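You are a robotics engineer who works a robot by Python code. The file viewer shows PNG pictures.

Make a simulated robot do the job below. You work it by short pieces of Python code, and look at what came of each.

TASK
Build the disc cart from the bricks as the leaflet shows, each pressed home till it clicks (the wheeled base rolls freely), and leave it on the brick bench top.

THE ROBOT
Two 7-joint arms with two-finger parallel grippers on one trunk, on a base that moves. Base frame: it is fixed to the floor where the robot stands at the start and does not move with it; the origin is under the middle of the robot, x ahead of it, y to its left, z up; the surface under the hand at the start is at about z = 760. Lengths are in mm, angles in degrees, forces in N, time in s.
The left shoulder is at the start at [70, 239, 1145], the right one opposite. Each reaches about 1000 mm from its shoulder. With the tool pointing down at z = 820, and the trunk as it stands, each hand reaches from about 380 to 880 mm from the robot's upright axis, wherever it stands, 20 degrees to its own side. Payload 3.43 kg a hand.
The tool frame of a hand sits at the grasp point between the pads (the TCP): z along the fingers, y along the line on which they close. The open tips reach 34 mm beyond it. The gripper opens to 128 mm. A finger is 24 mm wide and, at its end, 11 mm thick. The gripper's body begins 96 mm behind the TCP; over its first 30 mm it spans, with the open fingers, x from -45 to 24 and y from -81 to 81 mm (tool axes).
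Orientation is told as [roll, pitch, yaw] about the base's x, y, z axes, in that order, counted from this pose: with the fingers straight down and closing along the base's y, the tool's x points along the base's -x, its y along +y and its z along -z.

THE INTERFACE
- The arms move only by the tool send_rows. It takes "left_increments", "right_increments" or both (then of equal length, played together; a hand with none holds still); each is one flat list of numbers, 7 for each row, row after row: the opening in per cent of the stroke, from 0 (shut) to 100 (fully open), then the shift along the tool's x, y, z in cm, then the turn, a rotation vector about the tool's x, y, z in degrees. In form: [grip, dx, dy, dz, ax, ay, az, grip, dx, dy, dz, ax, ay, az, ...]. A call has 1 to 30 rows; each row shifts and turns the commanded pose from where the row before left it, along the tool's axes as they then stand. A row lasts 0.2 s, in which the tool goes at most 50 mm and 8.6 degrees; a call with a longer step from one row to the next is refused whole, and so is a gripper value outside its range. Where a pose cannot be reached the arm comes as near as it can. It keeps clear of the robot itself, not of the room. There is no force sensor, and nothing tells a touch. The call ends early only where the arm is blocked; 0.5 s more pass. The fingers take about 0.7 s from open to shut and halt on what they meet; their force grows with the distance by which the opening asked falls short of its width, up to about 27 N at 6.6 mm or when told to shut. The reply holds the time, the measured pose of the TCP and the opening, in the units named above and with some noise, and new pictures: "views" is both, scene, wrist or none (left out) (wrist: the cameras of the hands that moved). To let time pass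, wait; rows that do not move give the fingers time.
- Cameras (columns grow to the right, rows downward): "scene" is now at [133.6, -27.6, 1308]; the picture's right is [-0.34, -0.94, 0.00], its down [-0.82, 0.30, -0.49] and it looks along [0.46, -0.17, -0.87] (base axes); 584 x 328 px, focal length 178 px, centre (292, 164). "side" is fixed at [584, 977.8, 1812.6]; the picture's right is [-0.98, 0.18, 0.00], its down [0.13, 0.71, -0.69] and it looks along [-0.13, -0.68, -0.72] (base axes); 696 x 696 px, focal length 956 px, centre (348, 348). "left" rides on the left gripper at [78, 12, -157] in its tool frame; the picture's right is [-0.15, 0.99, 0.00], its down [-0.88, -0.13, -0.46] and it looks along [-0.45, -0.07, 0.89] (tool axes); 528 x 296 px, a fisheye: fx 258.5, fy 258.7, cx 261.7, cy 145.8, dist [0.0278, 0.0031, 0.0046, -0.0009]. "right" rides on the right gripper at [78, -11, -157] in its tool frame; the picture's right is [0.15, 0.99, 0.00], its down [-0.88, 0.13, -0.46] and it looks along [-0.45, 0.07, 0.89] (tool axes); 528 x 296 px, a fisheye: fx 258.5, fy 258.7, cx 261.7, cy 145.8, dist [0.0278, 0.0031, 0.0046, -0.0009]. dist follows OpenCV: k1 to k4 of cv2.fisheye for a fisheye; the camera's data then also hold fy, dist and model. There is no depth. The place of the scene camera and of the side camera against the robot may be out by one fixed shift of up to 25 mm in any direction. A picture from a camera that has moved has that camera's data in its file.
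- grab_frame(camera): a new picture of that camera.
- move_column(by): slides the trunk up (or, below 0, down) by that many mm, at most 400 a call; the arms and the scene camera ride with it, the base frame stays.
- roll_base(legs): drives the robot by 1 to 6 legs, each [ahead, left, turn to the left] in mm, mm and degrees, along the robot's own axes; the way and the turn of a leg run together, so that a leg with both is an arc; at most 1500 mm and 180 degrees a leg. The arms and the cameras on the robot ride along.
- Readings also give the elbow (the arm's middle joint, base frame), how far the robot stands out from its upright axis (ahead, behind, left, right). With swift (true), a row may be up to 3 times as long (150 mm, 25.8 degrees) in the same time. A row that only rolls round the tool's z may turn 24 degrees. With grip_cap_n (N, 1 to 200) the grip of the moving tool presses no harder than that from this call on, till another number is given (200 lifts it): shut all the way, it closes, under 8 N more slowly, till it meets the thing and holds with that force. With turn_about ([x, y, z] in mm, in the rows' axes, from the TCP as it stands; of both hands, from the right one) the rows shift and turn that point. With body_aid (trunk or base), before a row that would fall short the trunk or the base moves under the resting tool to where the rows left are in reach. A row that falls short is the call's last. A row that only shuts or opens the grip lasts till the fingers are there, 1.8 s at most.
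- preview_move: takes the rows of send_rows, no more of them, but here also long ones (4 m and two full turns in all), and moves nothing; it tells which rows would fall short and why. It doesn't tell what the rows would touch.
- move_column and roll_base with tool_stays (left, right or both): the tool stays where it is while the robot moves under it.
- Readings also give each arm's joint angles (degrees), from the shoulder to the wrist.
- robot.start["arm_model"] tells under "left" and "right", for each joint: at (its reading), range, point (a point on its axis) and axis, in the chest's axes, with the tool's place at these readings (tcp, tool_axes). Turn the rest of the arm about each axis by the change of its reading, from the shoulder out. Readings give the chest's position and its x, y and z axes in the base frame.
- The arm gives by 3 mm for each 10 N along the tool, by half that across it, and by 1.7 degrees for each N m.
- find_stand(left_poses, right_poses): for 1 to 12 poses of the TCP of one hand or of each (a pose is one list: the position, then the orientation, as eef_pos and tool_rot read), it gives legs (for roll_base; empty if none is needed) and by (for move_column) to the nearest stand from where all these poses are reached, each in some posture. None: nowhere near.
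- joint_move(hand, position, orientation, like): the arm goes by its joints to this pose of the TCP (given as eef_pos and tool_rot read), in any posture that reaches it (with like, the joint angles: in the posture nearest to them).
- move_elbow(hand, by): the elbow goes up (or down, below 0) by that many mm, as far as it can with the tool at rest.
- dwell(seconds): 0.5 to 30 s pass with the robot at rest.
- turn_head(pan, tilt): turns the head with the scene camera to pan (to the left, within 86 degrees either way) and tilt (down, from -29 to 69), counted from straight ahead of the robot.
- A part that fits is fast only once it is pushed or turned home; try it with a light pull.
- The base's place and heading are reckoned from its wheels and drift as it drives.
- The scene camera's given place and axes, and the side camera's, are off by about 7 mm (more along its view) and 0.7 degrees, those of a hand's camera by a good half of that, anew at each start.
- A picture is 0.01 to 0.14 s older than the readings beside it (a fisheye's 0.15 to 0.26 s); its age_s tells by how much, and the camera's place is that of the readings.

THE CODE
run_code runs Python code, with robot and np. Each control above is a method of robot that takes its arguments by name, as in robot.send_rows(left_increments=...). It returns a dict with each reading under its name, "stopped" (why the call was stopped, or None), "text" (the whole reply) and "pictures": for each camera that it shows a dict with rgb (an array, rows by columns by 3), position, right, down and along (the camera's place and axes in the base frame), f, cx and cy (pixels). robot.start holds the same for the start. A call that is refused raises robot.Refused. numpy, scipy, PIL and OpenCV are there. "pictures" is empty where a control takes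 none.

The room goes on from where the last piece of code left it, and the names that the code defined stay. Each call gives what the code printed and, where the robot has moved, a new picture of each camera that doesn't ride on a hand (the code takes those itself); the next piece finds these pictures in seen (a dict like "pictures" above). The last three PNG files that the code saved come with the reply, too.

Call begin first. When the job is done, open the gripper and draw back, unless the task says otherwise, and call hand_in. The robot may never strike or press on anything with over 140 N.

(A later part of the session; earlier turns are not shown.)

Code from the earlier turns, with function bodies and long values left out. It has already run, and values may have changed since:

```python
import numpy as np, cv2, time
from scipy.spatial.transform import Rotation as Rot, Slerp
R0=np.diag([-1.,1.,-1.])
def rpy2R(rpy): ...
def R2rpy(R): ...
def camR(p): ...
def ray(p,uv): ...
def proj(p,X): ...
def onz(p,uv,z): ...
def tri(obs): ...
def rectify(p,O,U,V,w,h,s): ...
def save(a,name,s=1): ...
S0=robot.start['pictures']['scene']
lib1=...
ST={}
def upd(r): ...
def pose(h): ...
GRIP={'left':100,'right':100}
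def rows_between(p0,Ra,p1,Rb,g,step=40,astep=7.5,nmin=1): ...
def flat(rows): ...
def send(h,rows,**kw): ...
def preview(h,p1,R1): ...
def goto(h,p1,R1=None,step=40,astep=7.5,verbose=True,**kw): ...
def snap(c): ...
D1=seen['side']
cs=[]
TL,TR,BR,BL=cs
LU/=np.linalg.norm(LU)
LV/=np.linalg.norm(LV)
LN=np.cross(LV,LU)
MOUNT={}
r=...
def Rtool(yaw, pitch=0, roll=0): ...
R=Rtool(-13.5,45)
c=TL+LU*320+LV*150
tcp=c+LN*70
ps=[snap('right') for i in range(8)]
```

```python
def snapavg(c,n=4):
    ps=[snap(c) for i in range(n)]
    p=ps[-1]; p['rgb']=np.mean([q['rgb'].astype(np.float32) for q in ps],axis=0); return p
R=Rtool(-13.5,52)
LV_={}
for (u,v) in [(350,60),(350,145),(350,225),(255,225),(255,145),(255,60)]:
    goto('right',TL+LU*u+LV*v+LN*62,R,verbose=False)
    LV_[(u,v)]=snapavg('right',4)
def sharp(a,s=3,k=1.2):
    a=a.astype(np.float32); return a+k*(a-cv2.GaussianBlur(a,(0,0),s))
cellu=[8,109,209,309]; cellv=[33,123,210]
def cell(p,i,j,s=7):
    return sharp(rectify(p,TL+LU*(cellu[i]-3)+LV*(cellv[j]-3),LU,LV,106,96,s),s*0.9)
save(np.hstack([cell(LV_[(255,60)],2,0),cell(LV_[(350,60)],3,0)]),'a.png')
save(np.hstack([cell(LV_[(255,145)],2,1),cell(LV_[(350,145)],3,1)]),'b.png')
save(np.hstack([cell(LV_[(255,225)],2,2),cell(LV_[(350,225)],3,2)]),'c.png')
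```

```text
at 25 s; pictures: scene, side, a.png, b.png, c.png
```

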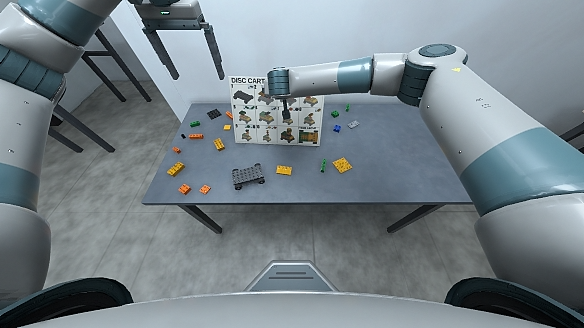

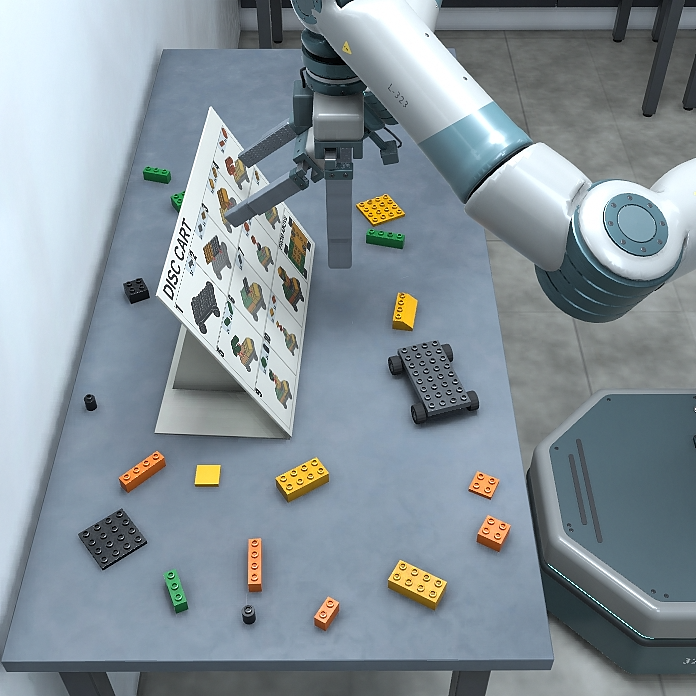

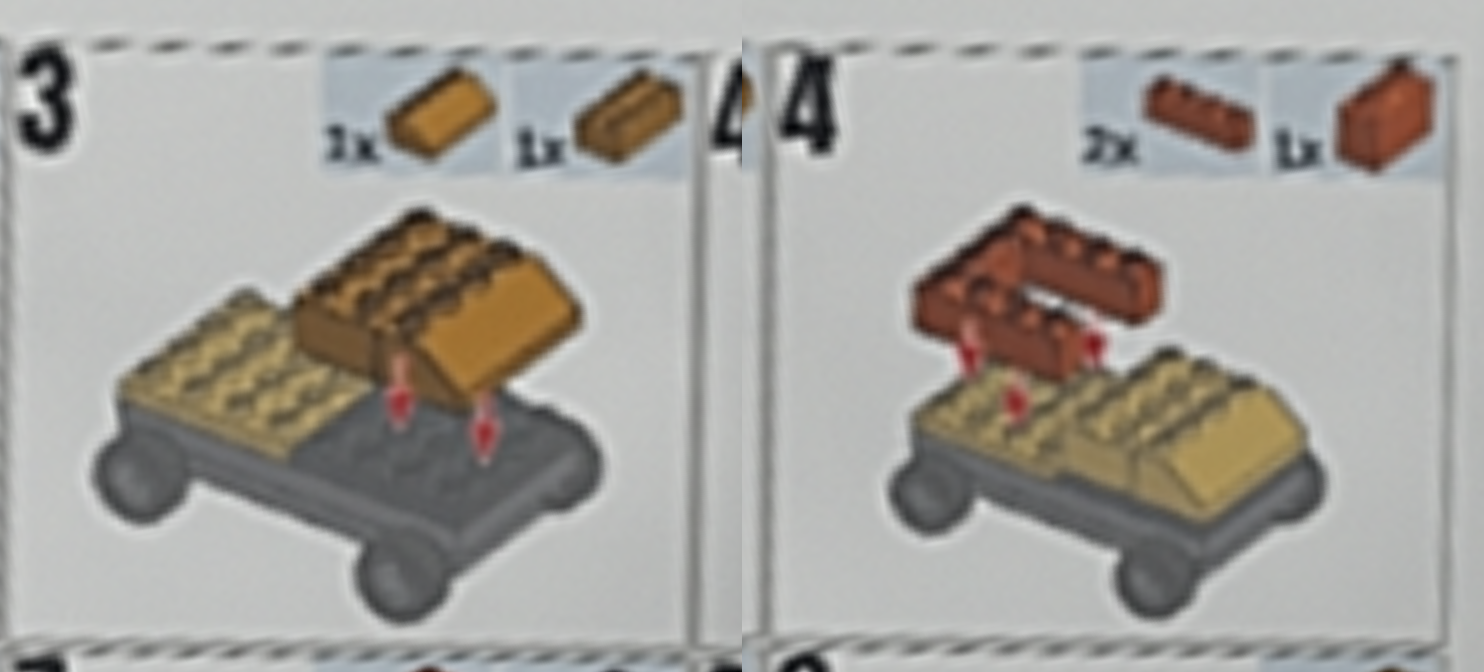

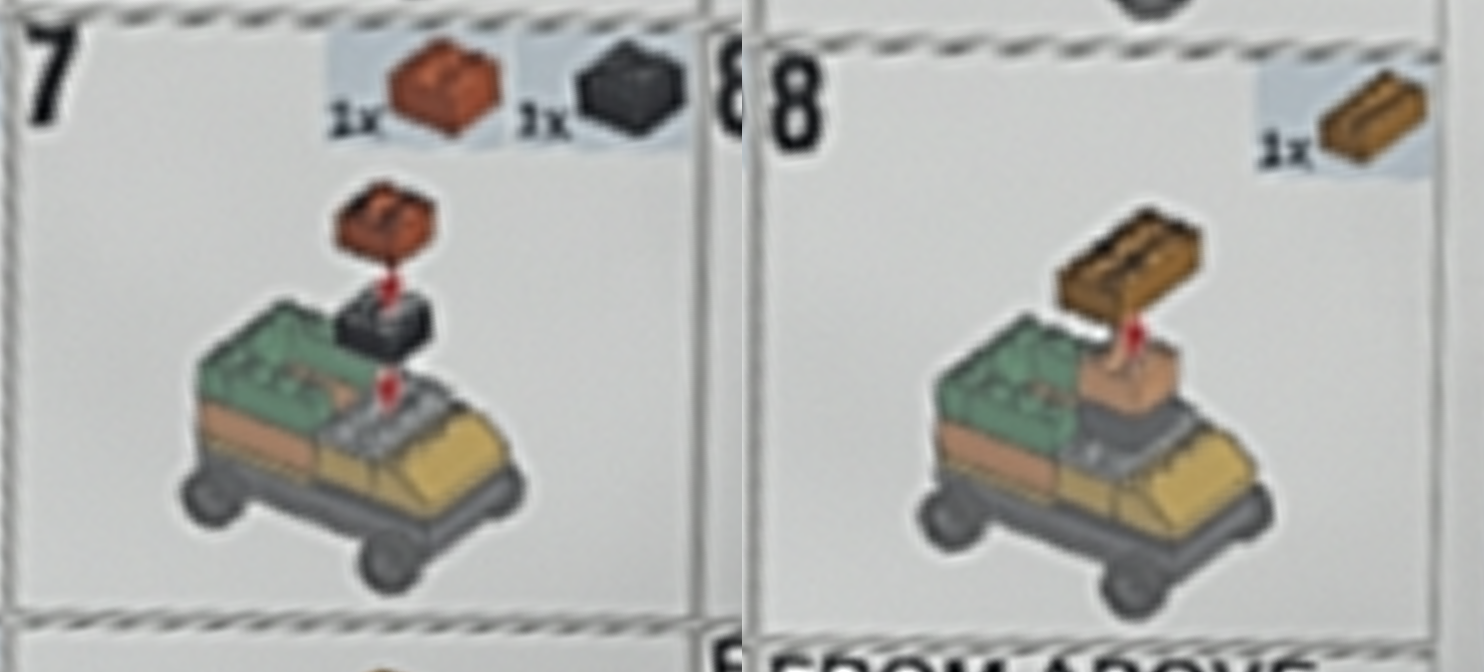

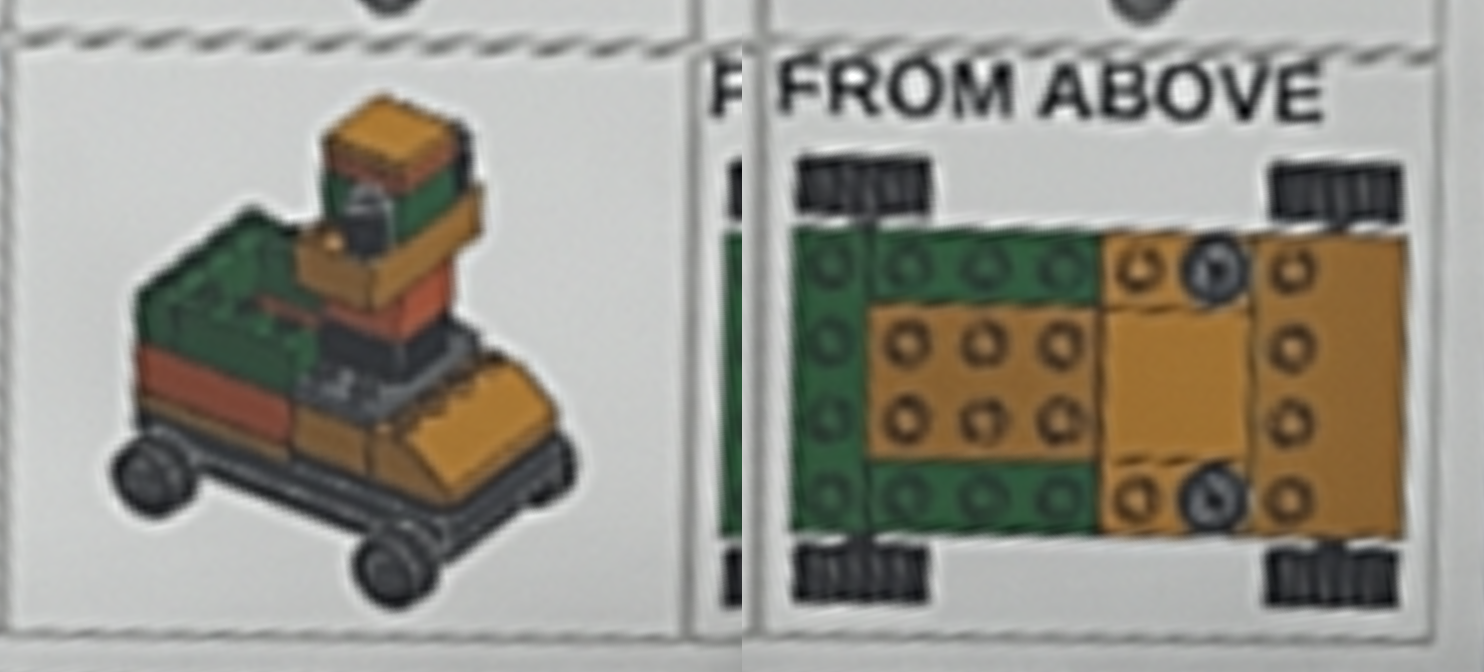

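```python
goto('right',[330,-380,1080],Rtool(-10.6,0))
goto('left',TL+LU*55+LV*60+LN*130,R)
for (u,v) in [(55,60),(55,145),(55,225),(155,225),(155,145),(155,60)]:
    goto('left',TL+LU*u+LV*v+LN*62,R,verbose=False)
    LV_[(u,v)]=snapavg('left',4)
save(np.hstack([cell(LV_[(55,60)],0,0),cell(LV_[(155,60)],1,0)]),'a.png')
save(np.hstack([cell(LV_[(55,145)],0,1),cell(LV_[(155,145)],1,1)]),'b.png')
save(np.hstack([cell(LV_[(55,225)],0,2),cell(LV_[(155,225)],1,2)]),'c.png')
```

```text
right at [ 332.8 -383.4 1077.9] [0.0, -0.1, -10.1] err [ 2.8 -3.4 -2.1] [-0.02 -0.1   0.5 ] q [97.0, 42.1, -93.2, 91.4, -84.9, 91.1, -131.2]
left at [ 503.6   87.2 1044.6] [0.0, -51.9, -13.5] err [-0.09  1.03 -0.41] [0.02 0.1  0.  ] q [67.1, 44.7, -70.2, 112.5, 30.3, -73.6, 64.2]
at 37 s; pictures: scene, side, a.png, b.png, c.png
```

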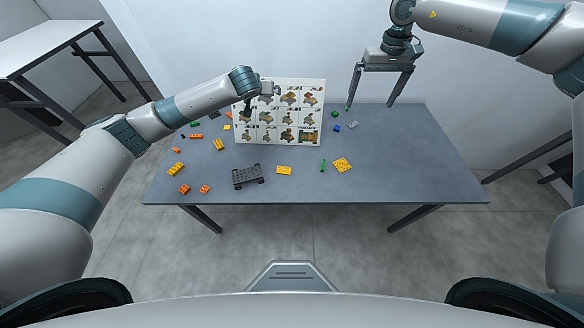

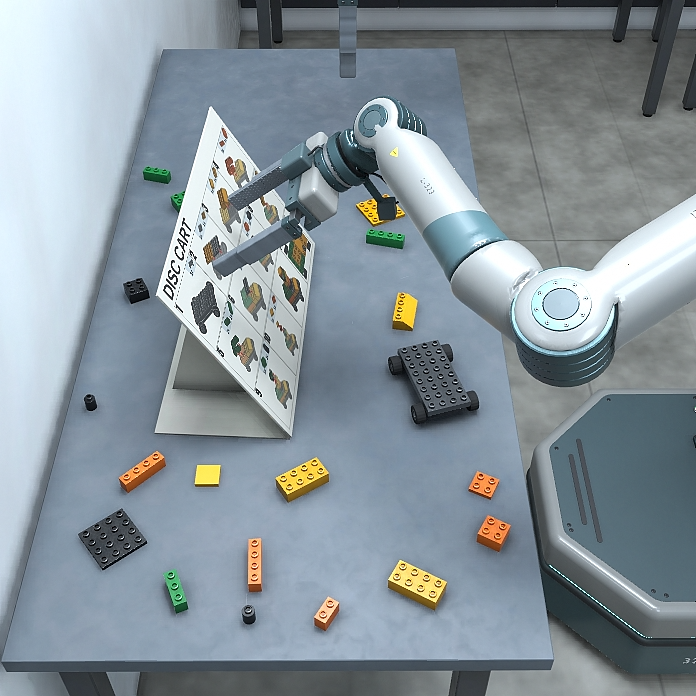

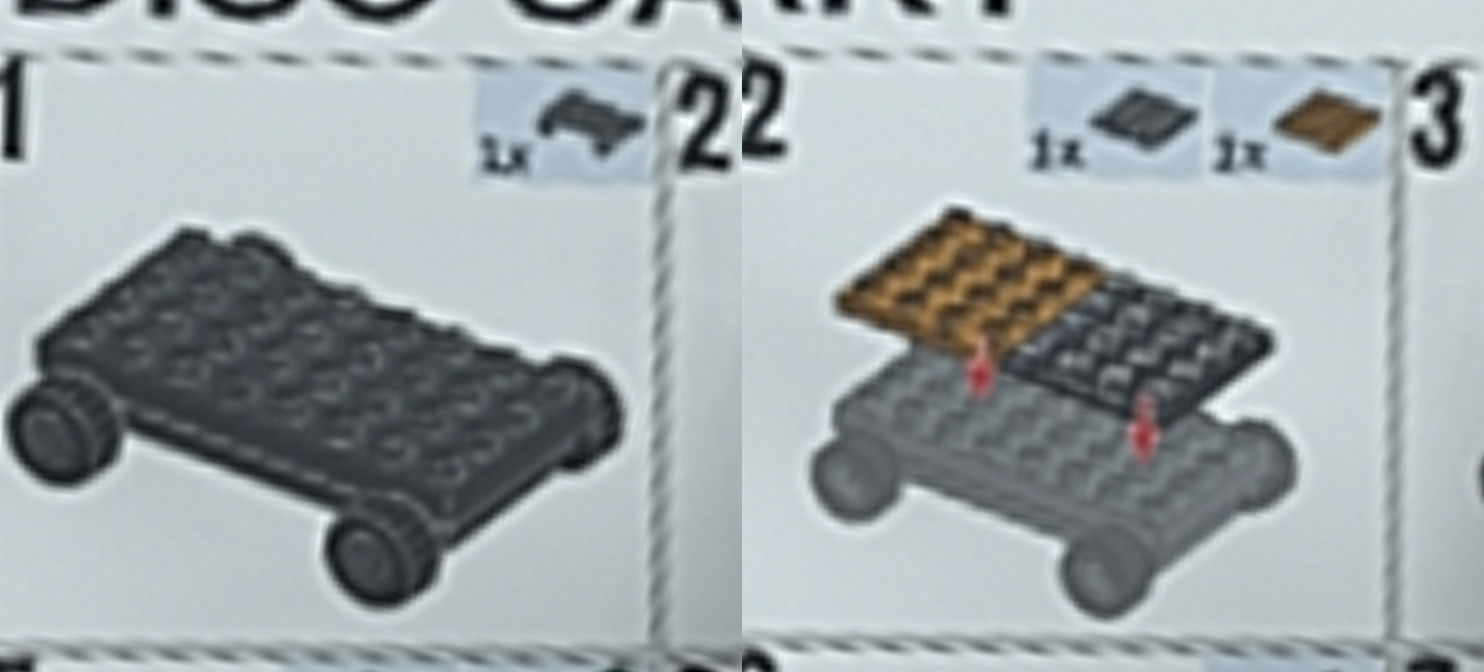

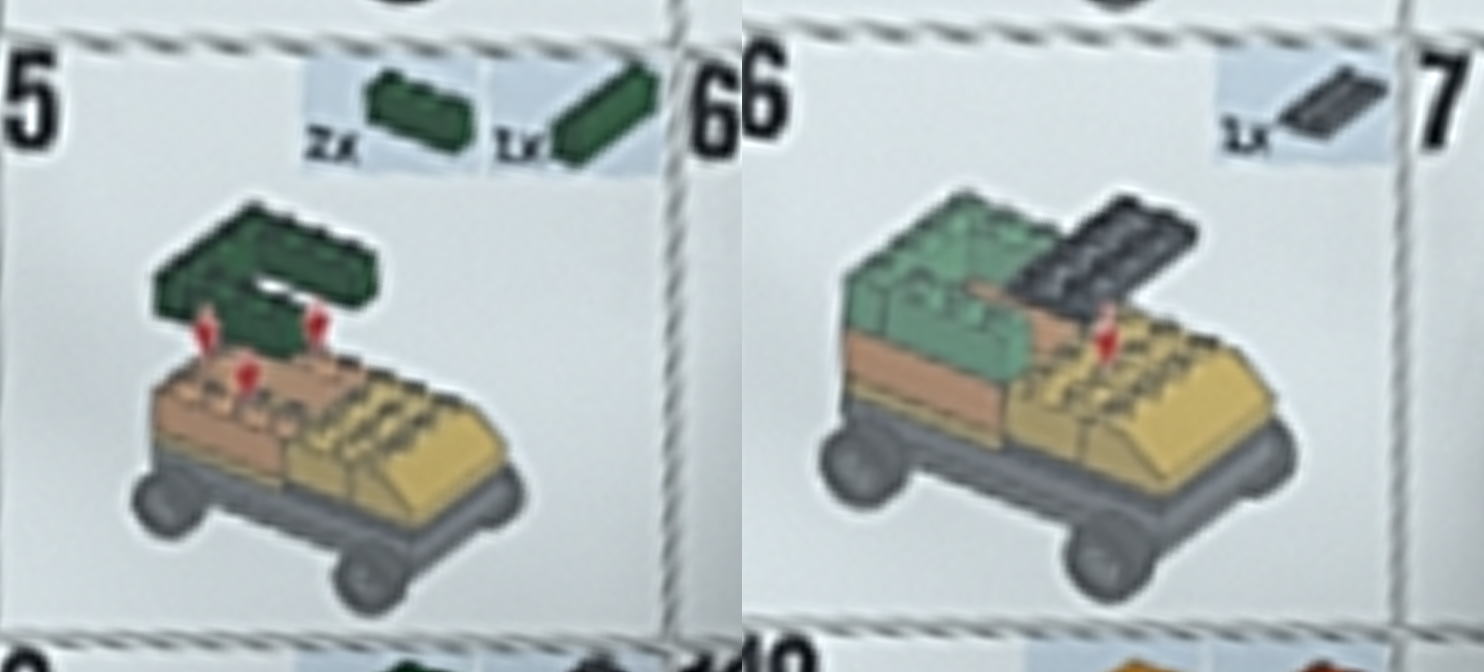

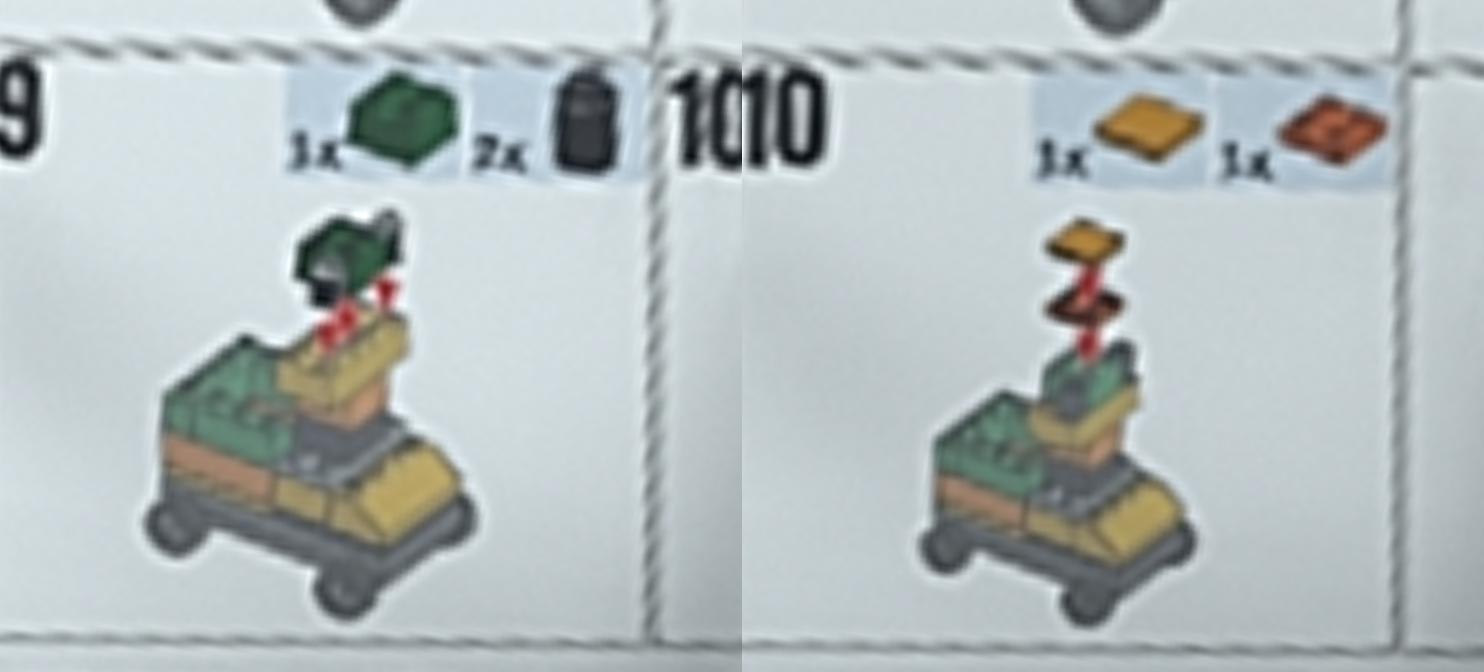

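```python
goto('left',TL+LU*155+LV*60+LN*150,R)
goto('left',[330,90,960],Rtool(-10.6,0))
goto('left',[300,90,880],Rtool(-10.6,0))
P=[]
for i in range(5):
    r=upd(robot.dwell(seconds=0.5)); p=snap('left'); print(p['position'],p['along']*1000,ST['left_eef_pos'],ST['left_tool_rot'])
p=snapavg('left',6)
save(p['rgb'][::-1,::-1],'a.png',2.5)
save(sharp(rectify(p,[380,180,785],[0,-1,0],[-1,0,0],180,170,6),5,0.8),'b.png')
```

```text
left at [ 461.5   -6.4 1055.7] [-0.5, -52.1, -13.5] err [-1.18  0.13 -0.48] [-0.32 -0.03 -0.39] q [66.2, 33.1, -68.9, 115.0, 25.5, -85.9, 68.2]
left at [332.4  89.9 960.3] [0.0, 0.0, -10.6] err [ 2.4 -0.1  0.3] [0. 0. 0.] q [66.6, 38.8, -68.0, 109.1, 74.6, -101.8, 65.1]
left at [298.6  89.9 879.4] [0.0, -0.1, -10.6] err [-1.4 -0.1 -0.6] [-0.02 -0.1  -0.  ] q [58.7, 39.5, -71.3, 111.7, 66.8, -96.3, 66.8]
[ 223.3  116.9 1037.2] [ 433.  -148.  -889.2] [298.4, 89.9, 879.3] [0.0, -0.1, -10.6]
[ 223.4  116.9 1037.3] [ 433.  -148.  -889.2] [298.4, 89.9, 879.4] [0.0, 0.0, -10.6]
[ 223.4  116.9 1037.3] [ 433.  -148.  -889.2] [298.4, 89.8, 879.4] [0.0, -0.1, -10.6]
[ 223.4  116.9 1037.3] [ 433.1 -148.  -889.2] [298.4, 89.8, 879.4] [0.0, -0.1, -10.6]
[ 223.4  116.9 1037.3] [ 433.  -148.1 -889.2] [298.4, 89.8, 879.4] [0.0, 0.0, -10.6]
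at 44 s; pictures: scene, side, a.png, b.png
```

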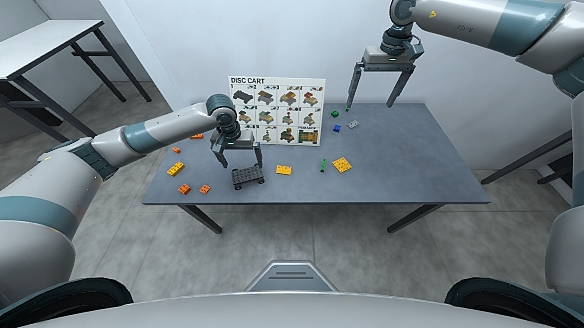

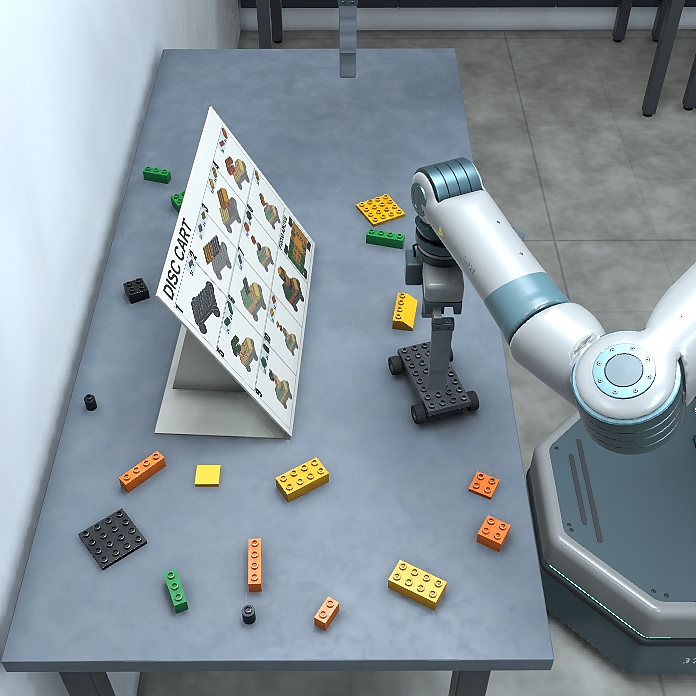

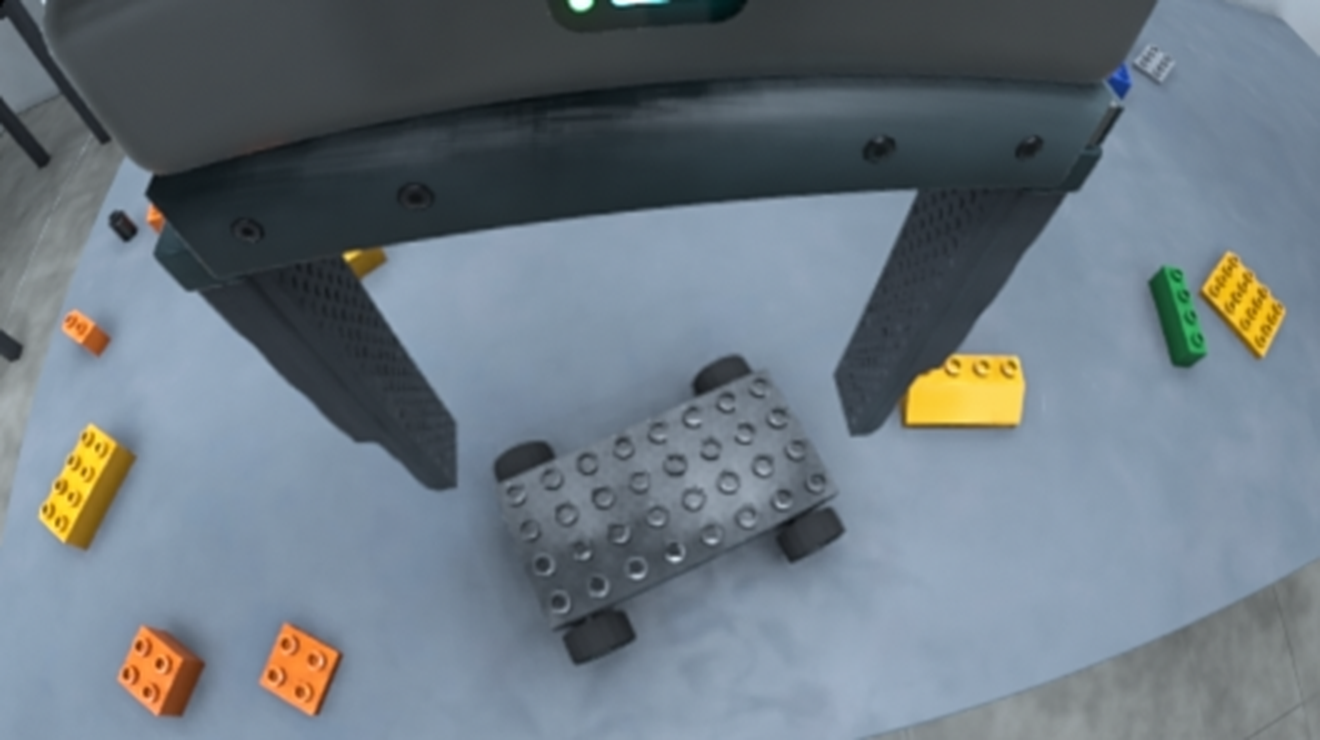

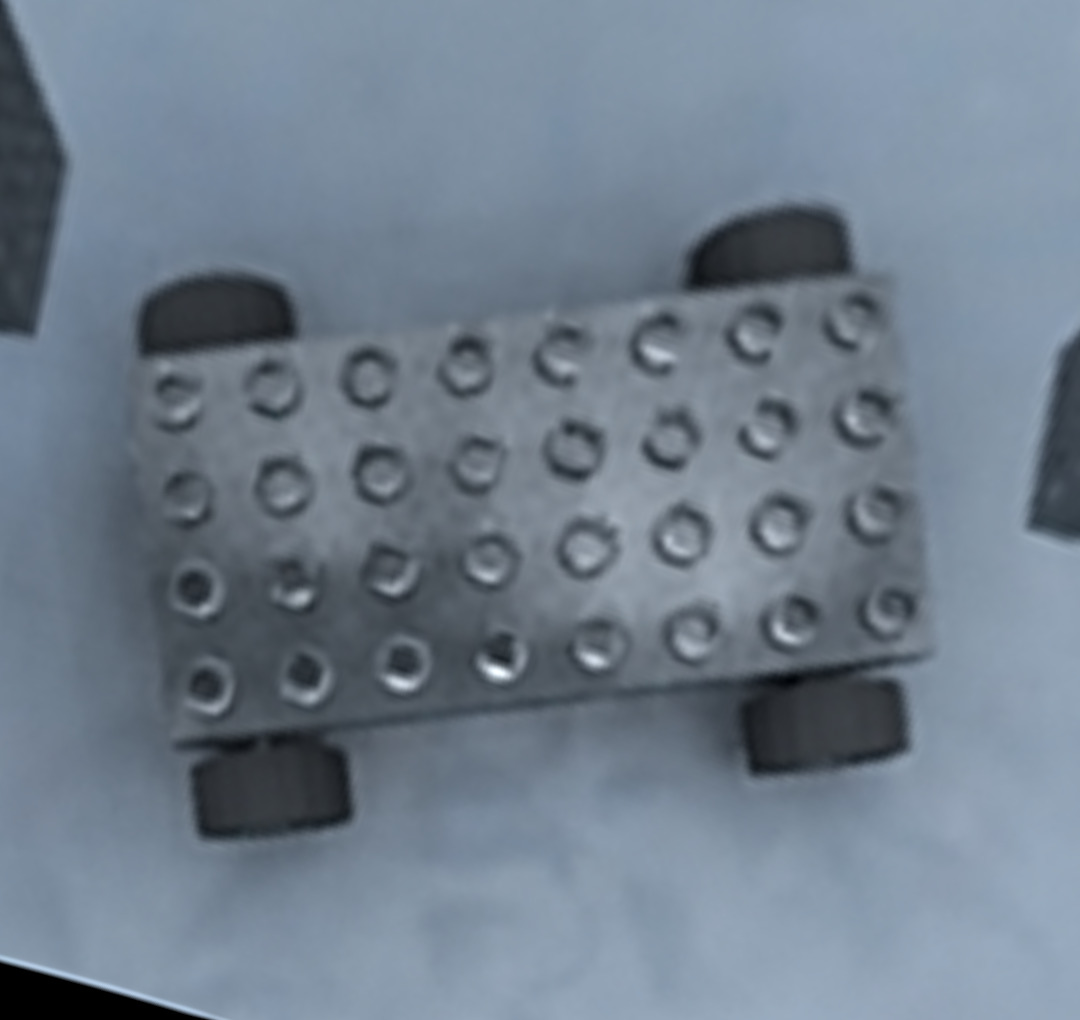

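```python
import shutil, os, importlib.util, scipy
print(shutil.which('gcc'),shutil.which('cc'),shutil.which('g++'),os.cpu_count(),cv2.__version__,scipy.__version__,np.__version__)
print([m for m in ['numba','torch','jax','skimage','matplotlib','sklearn'] if importlib.util.find_spec(m)])
def settle(t=0.5): return upd(robot.dwell(seconds=t))
def look(h,n=4):
    settle(); return snapavg(h,n)
CALL=[p]
for pos,yaw,pit,rol in [([290,90,850],-10.6,0,0),([290,90,850],-50,0,0),([290,90,850],-85,0,0),([290,90,850],25,0,0),([290,90,850],60,0,0),([290,90,850],90,0,0),([280,90,860],0,20,0),([280,90,860],0,0,-20),([280,90,860],0,0,20),([290,90,930],0,0,0)]:
    Rg=Rtool(yaw,pit,rol)
    pv=preview('left',pos,Rg)['text']
    if 'every row' not in pv: print(pos,yaw,pv); continue
    goto('left',pos,Rg)
    q=look('left'); CALL.append(q)
    print('   mount',q['tR'].T@(q['position']-q['tp']), np.degrees(Rot.from_matrix(q['tR'].T@camR(q)@MOUNT['left'][1].T).as_rotvec()))
ims=[q['rgb'][::-1,::-1] for q in CALL]
while len(ims)<12: ims.append(ims[0]*0)
save(np.vstack([np.hstack(ims[i:i+3]) for i in range(0,12,3)]),'a.png')
```

```text
None None None 2 4.12.0 1.16.1 2.3.5
[]
left at [290.5  90.9 850.2] [0.0, 0.0, -10.6] err [0.5 0.9 0.2] [0. 0. 0.] q [56.5, 39.5, -73.3, 111.1, 64.1, -93.5, 66.9]
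   mount [  79.28   10.49 -157.9 ] [-0.14  0.03 -0.02]
left at [290.1  90.  850.4] [-0.1, 0.2, -49.8] err [0.1 0.  0.4] [0.09 0.21 0.2 ] q [60.0, 40.0, -78.1, 110.9, 66.0, -90.5, 28.8]
   mount [  77.6    11.42 -156.35] [ 0.04 -0.04  0.11]
left at [291.   89.1 849.5] [0.1, 0.0, -85.1] err [ 1.  -0.9 -0.5] [ 0.01 -0.1  -0.1 ] q [63.6, 40.4, -83.3, 110.9, 67.3, -87.2, -4.8]
   mount [  78.4    10.61 -157.28] [-0.12  0.08 -0.02]
left at [289.2  91.  850.8] [0.0, 0.1, 24.8] err [-0.8  1.   0.8] [-0.04  0.09 -0.2 ] q [52.8, 38.5, -68.0, 111.2, 62.3, -97.1, 100.6]
   mount [  77.44   11.31 -156.07] [-0.2   0.1  -0.06]
left at [291.3  88.8 850.3] [0.1, 0.0, 60.1] err [ 1.3 -1.2  0.3] [0.05 0.09 0.1 ] q [49.2, 36.9, -62.7, 111.0, 60.1, -100.6, 133.9]
   mount [  78.25   13.41 -156.98] [-0.09  0.06 -0.02]
left at [289.3  91.7 850. ] [0.0, -0.1, 90.3] err [-0.7  1.7  0. ] [0.1 0.  0.3] q [44.9, 35.3, -56.8, 111.4, 57.1, -104.4, 161.7]
   mount [  77.46   12.84 -155.96] [-0.12  0.18  0.03]
left at [279.9  89.7 859.3] [0.0, -20.0, -0.2] err [-0.1 -0.3 -0.7] [-0.  -0.  -0.2] q [57.2, 41.7, -82.0, 125.6, 41.8, -92.8, 91.0]
   mount [  77.97   10.68 -157.15] [-0.09  0.01 -0.16]
left at [280.3  89.8 859.3] [-20.0, -0.1, 0.4] err [ 0.3 -0.2 -0.7] [ 0.  -0.1  0.4] q [54.8, 50.3, -73.6, 115.7, 71.3, -69.9, 71.9]
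   mount [  79.01   10.31 -156.61] [-0.09  0.03  0.12]
left at [280.4  90.2 860.2] [19.9, -0.2, 0.0] err [0.4 0.2 0.2] [-0.1 -0.2 -0. ] q [69.2, 30.2, -90.9, 107.1, 68.5, -104.5, 88.3]
   mount [  79.54    9.97 -156.81] [-0.13  0.13  0.14]
left at [290.7  89.6 931.3] [0.0, 0.3, -0.4] err [ 0.7 -0.4  1.3] [ 0.   0.3 -0.4] q [73.0, 41.8, -83.7, 115.4, 76.6, -90.8, 83.0]
   mount [  78.68   10.69 -156.29] [-0.05  0.08 -0.1 ]
at 68 s; pictures: scene, side, a.png
```

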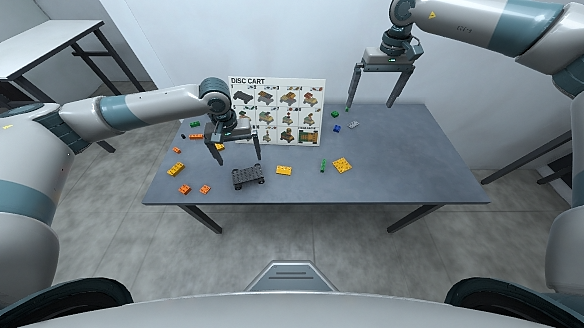

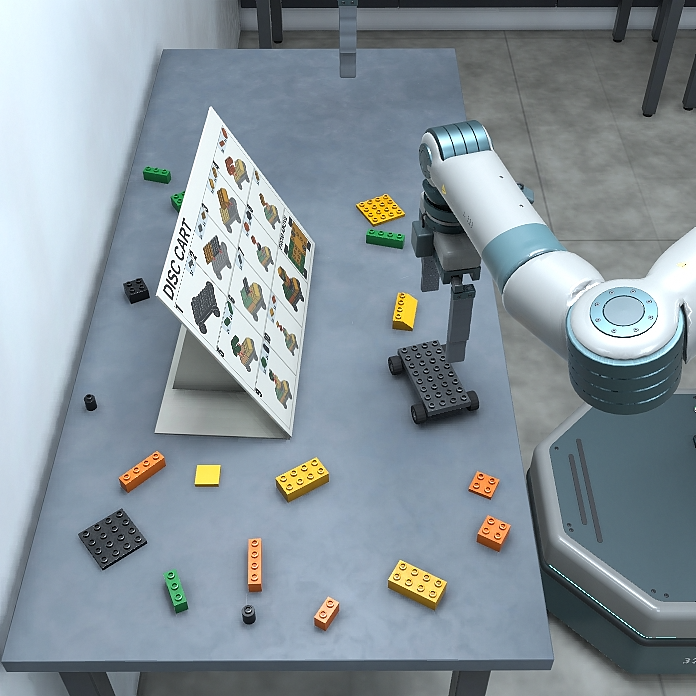

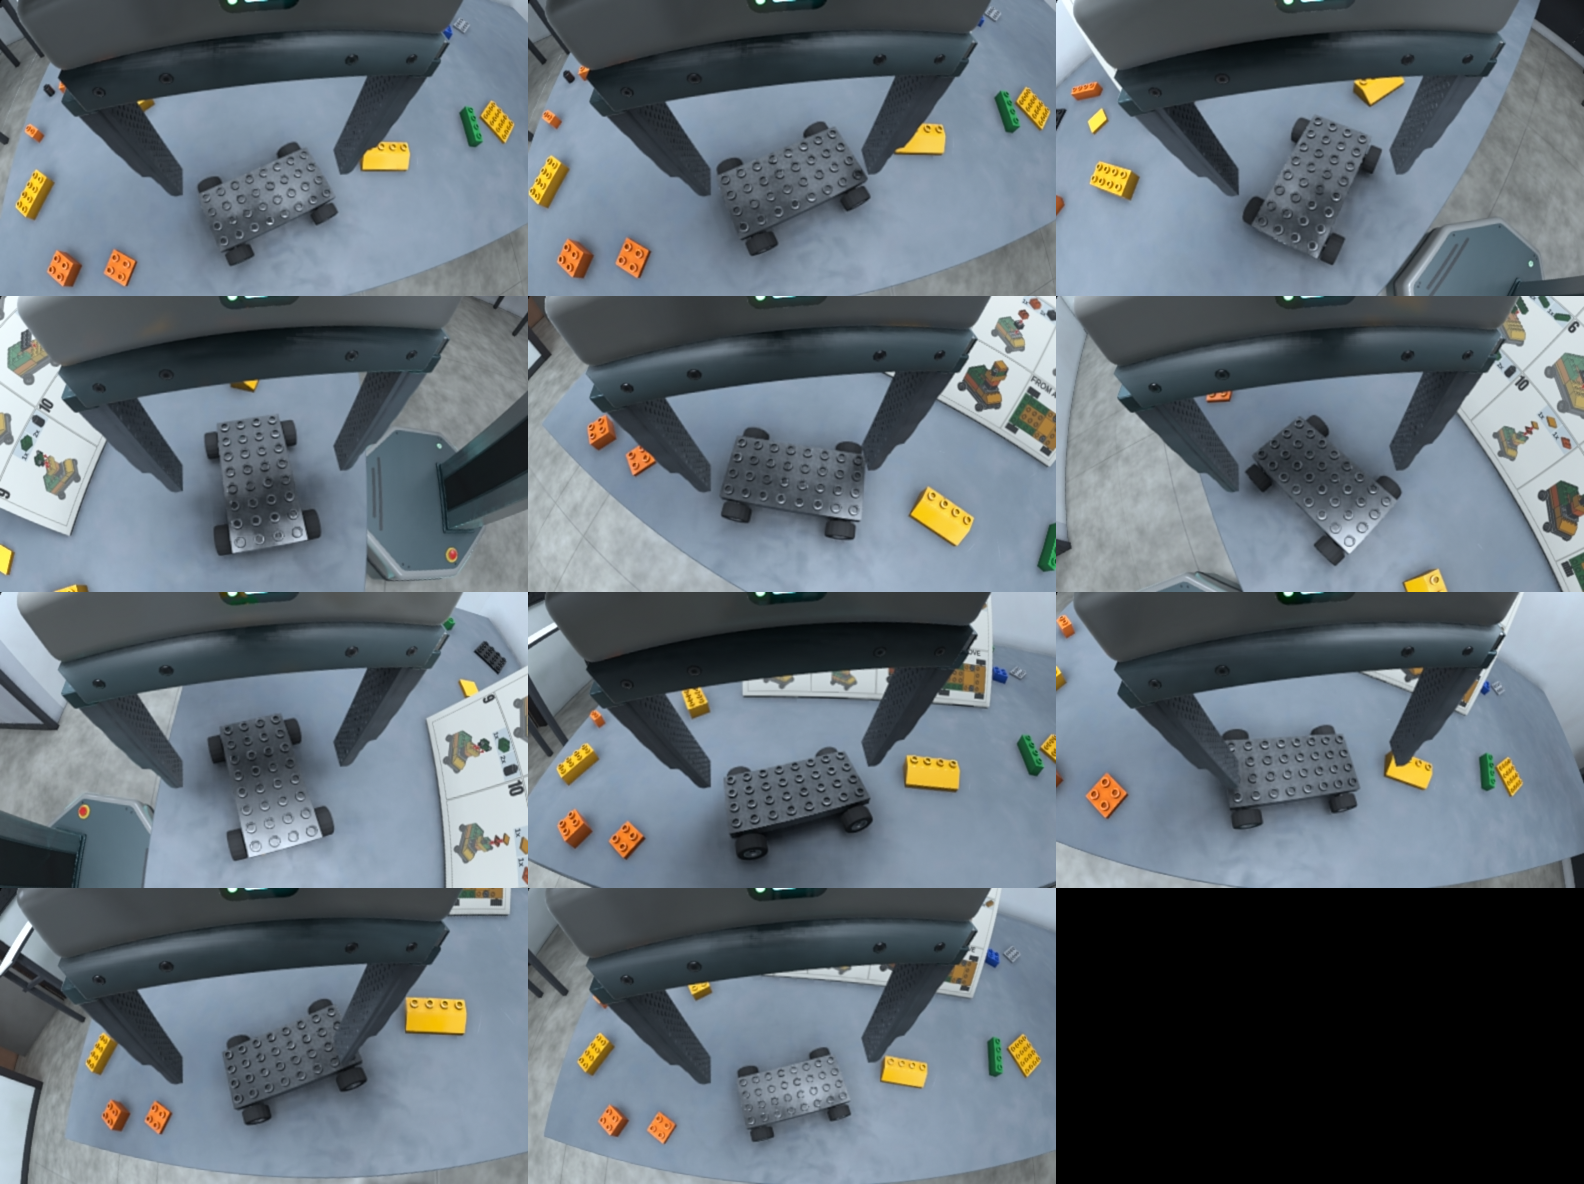

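```python
lib2=r'''
PITCH=16.; HB=19.2; HP=6.4
GEO=dict(ro=4.7,ri=3.0,hs=4.0,gap=0.15,hole=0.5)
def Rz(a): return Rot.from_euler('z',a,degrees=True).as_matrix()
def mkpart(nx,ny,h,kind='brick',col=(200,200,200)):
    return dict(nx=nx,ny=ny,h=h,kind=kind,col=col)
def prims(pt):
    g=GEO['gap']; a=pt['nx']*8-g; b=pt['ny']*8-g; h=pt['h']; k=pt['kind']; out=[]
    if k=='finger':
        return [('box',pt['lo'],pt['hi'],None)]
    if k=='round':
        out.append(('cyl',np.array([0,0,0.]),2,GEO.get('rr',7.7),0,h,0,7))
    elif k=='slope':
        lip=GEO.get('lip',3.4); n=np.array([h-lip,0,a]); n=n/np.linalg.norm(n)
        out.append(('box',np.array([-a,-b,0]),np.array([a,b,h]),(n,n@np.array([0,0,h]))))
    else:
        out.append(('box',np.array([-a,-b,0]),np.array([a,b,h]),None))
    if k!='tile':
        for i in range(pt['nx']):
            if k=='slope' and i==1: continue
            for j in range(pt['ny']):
                out.append(('cyl',np.array([(i-(pt['nx']-1)/2)*PITCH,(j-(pt['ny']-1)/2)*PITCH,0]),2,GEO['ro'],h,h+GEO['hs'],GEO['ri'],9))
    if k=='base':
        for sx in(-1,1):
            for sy in(-1,1):
                y0,y1=sorted([sy*GEO['wy0'],sy*GEO['wy1']])
                out.append(('cyl',np.array([sx*GEO['wx'],0,h-GEO['wz']]),1,GEO['wr'],y0,y1,0,13))
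    return out
GEO.update(wx=49.,wy0=34.,wy1=46.,wz=13.,wr=14.)
NL=16
_RAYS={}
def camrays(p,ss):
    key=(p['f'],p['cx'],p.get('model'),ss)
    if key not in _RAYS:
        H,W=p['rgb'].shape[:2]
        u,v=np.meshgrid((np.arange(W*ss)+.5)/ss-.5,(np.arange(H*ss)+.5)/ss-.5)
        q=dict(p,right=[1,0,0],down=[0,1,0],along=[0,0,1])
        _RAYS[key]=ray(q,np.c_[u.ravel(),v.ravel()]).reshape(H*ss,W*ss,3).astype(np.float32)
    return _RAYS[key]
_G=np.array([[i,j,k] for i in(0,.5,1) for j in(0,.5,1) for k in(0,1)])
def pbounds(pr):
    if pr[0]=='box': return pr[1],pr[2]
    _,c,ax,r,z0,z1,ri,lb=pr; lo=c-r; hi=c+r; lo[ax]=c[ax]+z0; hi[ax]=c[ax]+z1; return lo,hi
def objbox(p,objs,m=0):
    uv=[]
    for pt,R,t in objs:
        B=np.array([pbounds(pr) for pr in prims(pt)]); lo=B[:,0].min(0); hi=B[:,1].max(0)
        uv.append(proj(p,(lo+_G*(hi-lo))@R.T+t))
    uv=np.vstack(uv); H,W=p['rgb'].shape[:2]
    return (int(max(0,uv[:,0].min()-m)),int(max(0,uv[:,1].min()-m)),int(min(W,uv[:,0].max()+m+1)),int(min(H,uv[:,1].max()+m+1)))
def render(p,objs,roi,ss=3,init=None,k0=0):
    x0,y0,x1,y1=roi; D=camrays(p,ss)[y0*ss:y1*ss,x0*ss:x1*ss]; Hh,Ww=D.shape[:2]
    if init is None:
        Z=np.full((Hh,Ww),1e9,np.float32); L=np.full((Hh,Ww),-1,np.int32); N=np.zeros((Hh,Ww,2),np.float32)
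    else: Z,L,N=[a.copy() for a in init]
    Rc=camR(p); C=np.array(p['position'],float)
    for k,(pt,R,t) in enumerate(objs):
        k=k+k0
        M=(R.T@Rc).astype(np.float32); o=(R.T@(C-t)).astype(np.float32); PR=prims(pt)
        B=np.array([pbounds(pr) for pr in PR])
        uv=proj(p,(B[:,0,None]+_G[None]*(B[:,1]-B[:,0])[:,None])@R.T+t)
        uv=(uv-[x0,y0]+.5)*ss
        mn=np.floor(uv.min(1)-2).astype(int); mx=np.ceil(uv.max(1)+2).astype(int)
        for pr,a,b in zip(PR,mn,mx):
            u0,v0=max(a[0],0),max(a[1],0); u1,v1=min(b[0],Ww),min(b[1],Hh)
            if u1<=u0 or v1<=v0: continue
            s=(slice(v0,v1),slice(u0,u1)); dd=D[s]
            d=[dd[...,0]*M[i,0]+dd[...,1]*M[i,1]+dd[...,2]*M[i,2]+np.float32(1e-9) for i in range(3)]
            if pr[0]=='box':
                tn=None
                for i in range(3):
                    inv=1/d[i]; ta=np.float32(pr[1][i]-o[i])*inv; tb=np.float32(pr[2][i]-o[i])*inv
                    lo=np.minimum(ta,tb); hi=np.maximum(ta,tb); lb=2*i+(1 if o[i]>pr[1][i] else 0)
                    if tn is None: tn=lo; tf=hi; lab=np.full(lo.shape,lb,np.int32)
                    else: lab[lo>tn]=lb; tn=np.maximum(tn,lo); tf=np.minimum(tf,hi)
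                if pr[3] is not None:
                    n,c=pr[3]; n=n.astype(np.float32); dn=d[0]*n[0]+d[1]*n[1]+d[2]*n[2]; tt=np.float32(c-o@n)/dn
                    m=(dn<0)&(tt>tn); lab[m]=6; tn=np.where(m,tt,tn); tf=np.where(dn>0,np.minimum(tf,tt),tf)
                m=(tn<tf)&(tn>0)&(tn<Z[s]); Z[s][m]=tn[m]; L[s][m]=lab[m]+k*NL; N[s][m]=0
            else:
                _,c,ax,r,z0,z1,ri,lb=pr; i0,i1=[i for i in range(3) if i!=ax]; oo=(o-c).astype(np.float32)
                A=d[i0]**2+d[i1]**2+1e-12; Bq=d[i0]*oo[i0]+d[i1]*oo[i1]; tm=-Bq/A
                m2=(oo[i0]+tm*d[i0])**2+(oo[i1]+tm*d[i1])**2
                dt=np.sqrt(np.maximum(r*r-m2,0)/A); inv=1/d[ax]
                ta=(z0-oo[ax])*inv; tb=(z1-oo[ax])*inv; lo=np.minimum(ta,tb); hi=np.maximum(ta,tb)
                tn=np.maximum(tm-dt,lo); hit=(m2<r*r)&(tn<np.minimum(tm+dt,hi))&(tn>0); cap=lo>=tm-dt
                lab=np.where(cap,lb+1,lb)
                if ri>0:
                    dti=np.sqrt(np.maximum(ri*ri-m2,0)/A); inh=cap&(m2<ri*ri)&(np.abs(tn-tm)<dti)
                    tbot=(z0+GEO['hole']-oo[ax])*inv; wall=inh&(tm+dti<tbot)
                    lab=np.where(wall,lb+2,np.where(inh,lb+3,lab)); tn=np.where(wall,tm+dti,np.where(inh,tbot,tn))
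                m=hit&(tn<Z[s]); tt=tn[m]; Z[s][m]=tt; L[s][m]=lab[m]+k*NL
                N[s][m]=np.c_[oo[i0]+tt*d[i0][m],oo[i1]+tt*d[i1][m]]/r
    return Z,L,N
CYL=(7,9,11,13)
def bases(L,N,ss,labels):
    Hh,Ww=L.shape; h,w=Hh//ss,Ww//ss
    lut=np.full(max(L.max(),max(labels))+2,len(labels),np.int64); lut[np.array(labels)]=np.arange(len(labels))
    pix=((np.arange(Hh)//ss)[:,None]*w+(np.arange(Ww)//ss)[None,:])
    m=L>=0; li=lut[L[m]]; idx=li*(h*w)+pix[m]; n=(len(labels)+1)*h*w
    cov=(np.bincount(idx,minlength=n)/ss**2).astype(np.float32).reshape(-1,h,w)
    Nm=N[m]
    c1=(np.bincount(idx,Nm[:,0],minlength=n)/ss**2).astype(np.float32).reshape(-1,h,w)
    c2=(np.bincount(idx,Nm[:,1],minlength=n)/ss**2).astype(np.float32).reshape(-1,h,w)
    return cov,c1,c2
def bodymask(p):
    H,W=p['rgb'].shape[:2]; m=np.ones((H,W),np.uint8)
    h=p.get('hand')
    if h is None: return m
    if h=='left': poly=[(60,296),(74,243),(88,214),(160,215),(270,208),(390,188),(452,174),(472,190),(528,260),(528,296)]
    else: poly=[(0,296),(0,260),(42,205),(74,174),(140,188),(260,210),(370,219),(444,219),(462,260),(470,296)]
    cv2.fillPoly(m,[np.array(poly,np.int32)],0); return m
def fingerobjs(tp,tR,w,mg=0.):
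    o=[]
    for s in(-1,1):
        for z0,z1,th in((4,34,11),(-96,4,17)):
            ys=sorted([s*(w/2-mg),s*(w/2+th+mg)])
            o.append((dict(nx=0,ny=0,h=0,kind='finger',lo=np.array([-12-mg,ys[0],z0-mg]),hi=np.array([12+mg,ys[1],z1+mg])),tR,tp))
    return o
class View:
    def __init__(s,p,roi,fixed=(),occl=(),ss=3,sig=0.85,hp=3.0,extra=None,ordered=False):
        s.p=p; s.roi=roi; s.ss=ss; s.sig=sig; s.hp=hp; s.fixed=list(fixed); s.occl=list(occl); s.extra=extra
        x0,y0,x1,y1=roi; s.I=p['rgb'][y0:y1,x0:x1].astype(np.float32); s.m0=bodymask(p)[y0:y1,x0:x1]
        s.init=render(p,s.fixed,roi,ss) if s.fixed else None
    def draw(s,objs,p=None):
        if p is not None and s.fixed: return render(p,s.fixed+list(objs),s.roi,s.ss)
        return render(p or s.p,objs,s.roi,s.ss,s.init,len(s.fixed))
    def setup(s,objs,p=None,near=4):
        Z,L,N=s.draw(objs,p); ss=s.ss; h,w=s.m0.shape
        lab,cnt=np.unique(L[L>=0],return_counts=True); s.labels=[int(l) for l,c in zip(lab,cnt) if c>ss*ss*1.5]
        s.big={int(l) for l,c in zip(lab,cnt) if c>ss*ss*120}
        m=s.m0.copy()
        if s.occl:
            Zo,Lo,_=render(p or s.p,s.occl,s.roi,1); Zs=cv2.erode(Z[ss//2::ss,ss//2::ss],np.ones((1,1),np.uint8))
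            m[cv2.dilate(((Lo>=0)&(Zo<Zs)).astype(np.uint8),np.ones((3,3),np.uint8),iterations=1)>0]=0
        own=(L[ss//2::ss,ss//2::ss]>=len(s.fixed)*NL).astype(np.uint8)
        k=cv2.getStructuringElement(cv2.MORPH_ELLIPSE,(2*near+1,2*near+1)); m&=cv2.dilate(own,k)
        if s.extra is not None: m&=s.extra[s.roi[1]:s.roi[3],s.roi[0]:s.roi[2]]
        s.m=m.astype(np.float32); s.mb=m>0; s.den=np.maximum(cv2.GaussianBlur(s.m,(0,0),s.hp),1e-4)
        s.y=np.stack([s.HP(s.I[...,c]) for c in range(3)],1); s.w=np.ones(len(s.y),np.float32)
        xx,yy=np.meshgrid(np.linspace(-1,1,w),np.linspace(-1,1,h)); s.xx=xx.astype(np.float32); s.yy=yy.astype(np.float32)
        s.L0=L; return (Z,L,N)
    def HP(s,a): return (a-cv2.GaussianBlur(a*s.m,(0,0),s.hp)/s.den)[s.mb]
    def blist(s,ZLN):
        cov,c1,c2=bases(ZLN[1],ZLN[2],s.ss,s.labels); B=[]
        for i,l in enumerate(s.labels):
            B.append(cov[i])
            if l%NL in CYL: B+= [c1[i],c2[i]]
            if l in s.big: B+=[cov[i]*s.xx,cov[i]*s.yy]
        return np.array(B)
    def design(s,ZLN):
        s.B=s.blist(ZLN)
        return np.stack([s.HP(cv2.GaussianBlur(b,(0,0),s.sig)) for b in s.B],1)
    def solve(s,ZLN,rew=True):
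        A=s.design(ZLN).astype(np.float64)
        for it in range(2 if rew else 1):
            Aw=A*s.w[:,None]; s.coef=np.linalg.solve(Aw.T@A+1e-2*np.eye(A.shape[1]),Aw.T@s.y); r=s.y-A@s.coef
            if rew:
                e=np.linalg.norm(r,axis=1); c=max(2.0*np.median(e),4); s.w=(1/(1+(e/c)**2*0.5)).astype(np.float32)
        s.A=A; s.r=r; s.score=1-(r**2).sum()/(s.y**2).sum(); return r
    def pred(s,ZLN):
        B=s.blist(ZLN); im=np.tensordot(B,s.coef.astype(np.float32),(0,0))
        im=cv2.GaussianBlur(im,(0,0),s.sig); return np.stack([s.HP(im[...,c]) for c in range(3)],1)
    def normal(s,fn,x,steps):
        """fn(x)->(objs,p or None)"""
        o,p=fn(x); Z=s.setup(o,p); s.solve(Z); J=[]
        for i,h in enumerate(steps):
            if h==0: J.append(np.zeros_like(s.r)); continue
            e=np.zeros(len(x)); e[i]=h
            J.append((s.pred(s.draw(*fn(x+e)))-s.pred(s.draw(*fn(x-e))))/(2*h))
        Aw=s.A*s.w[:,None]; G=np.linalg.inv(Aw.T@s.A+1e-2*np.eye(s.A.shape[1]))
        J=[j-s.A@(G@(Aw.T@j)) for j in J]
        J=np.array(J).reshape(len(x),-1); w=np.repeat(s.w,3); r=s.r.ravel(); var=(w*r*r).mean()*12
        return (J*w)@J.T/var,(J*w)@r/var
    def pic(s,sc=5):
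        I=cv2.resize(s.I,None,fx=sc,fy=sc,interpolation=cv2.INTER_CUBIC); o=I.copy()
        L=cv2.resize(s.L0.astype(np.float32),(I.shape[1],I.shape[0]),interpolation=cv2.INTER_NEAREST)
        e=np.zeros(L.shape,bool); e[:-1]|=L[:-1]!=L[1:]; e[:,:-1]|=L[:,:-1]!=L[:,1:]
        mm=cv2.resize(s.m,(I.shape[1],I.shape[0]),interpolation=cv2.INTER_NEAREST)
        o[e&(mm>0)]=(255,0,255)
        out=[I,o]
        if s.p.get('hand'): out=[a[::-1,::-1] for a in out]
        return np.hstack(out)
def gn(views,fns,x0,steps,iters=6,prior=None,tol=0.1,verbose=False):
    x=np.array(x0,float); x00=x.copy(); steps=np.array(steps,float)
    for it in range(iters):
        H=np.eye(len(x))*1e-6; g=np.zeros(len(x))
        for v,fn in zip(views,fns):
            h_,g_=v.normal(fn,x,steps); H+=h_; g+=g_
        if prior is not None:
            W=1/np.array(prior,float)**2; H+=np.diag(W); g-=W*(x-x00)
        dx=np.linalg.solve(H,g); mx=np.max(np.abs(dx)/np.maximum(steps,1e-9)*(steps>0))
        if mx>5: dx*=5/mx
        x+=dx
        if verbose: print(it,x,[round(v.score,3) for v in views])
        if mx<tol: break
    return x,H
def tile(ims,cols,name,maxw=1600):
    h=max(i.shape[0] for i in ims); w=max(i.shape[1] for i in ims); rows=-(-len(ims)//cols)
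    o=np.zeros((rows*h,cols*w,3),np.float32)
    for k,i in enumerate(ims): o[k//cols*h:k//cols*h+i.shape[0],k%cols*w:k%cols*w+i.shape[1]]=i
    save(o,name,min(1,maxw/o.shape[1]))
'''
open('lib2.py','w').write(lib2); exec(lib2)
BASE=mkpart(8,4,8,'base')
def nomtool(p):
    t,M=MOUNT[p['hand']]; R=camR(p)@M.T; t=np.array([78,12 if p['hand']=='left' else -11,-157.]); return p['position']-R@t,R
# initial from rectified picture: centre px (532,505) at 6px/mm
c0=np.array([380-505/6,180-532/6,785.]); print(c0)
p=CALL[0]
def fb(x): return [(BASE,Rz(x[3]),x[:3]-[0,0,BASE['h']])],None
x=np.r_[c0[:2],781,90+6.7]
v=View(p,objbox(p,fb(x)[0],8),occl=fingerobjs(*nomtool(p),128,2))
t=time.time(); x,H=gn([v],[fb],x,[.3,.3,.6,.3],8,verbose=True); print(time.time()-t, np.sqrt(np.diag(np.linalg.inv(H))))
save(v.pic(5),'a.png')
```

```text
[295.83  91.33 785.  ]
0 [295.37  91.54 782.3   96.69] [np.float64(0.535)]
1 [295.13  91.63 782.97  96.69] [np.float64(0.566)]
2 [295.01  91.67 783.26  96.68] [np.float64(0.577)]
3 [294.93  91.7  783.51  96.66] [np.float64(0.582)]
4 [294.88  91.7  783.67  96.66] [np.float64(0.58)]
5 [294.84  91.7  783.82  96.66] [np.float64(0.582)]
6 [294.81  91.7  783.95  96.67] [np.float64(0.582)]
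7 [294.77  91.71 784.09  96.67] [np.float64(0.582)]
4.417518615722656 [0.03 0.03 0.11 0.03]
at 68 s; pictures: a.png
```

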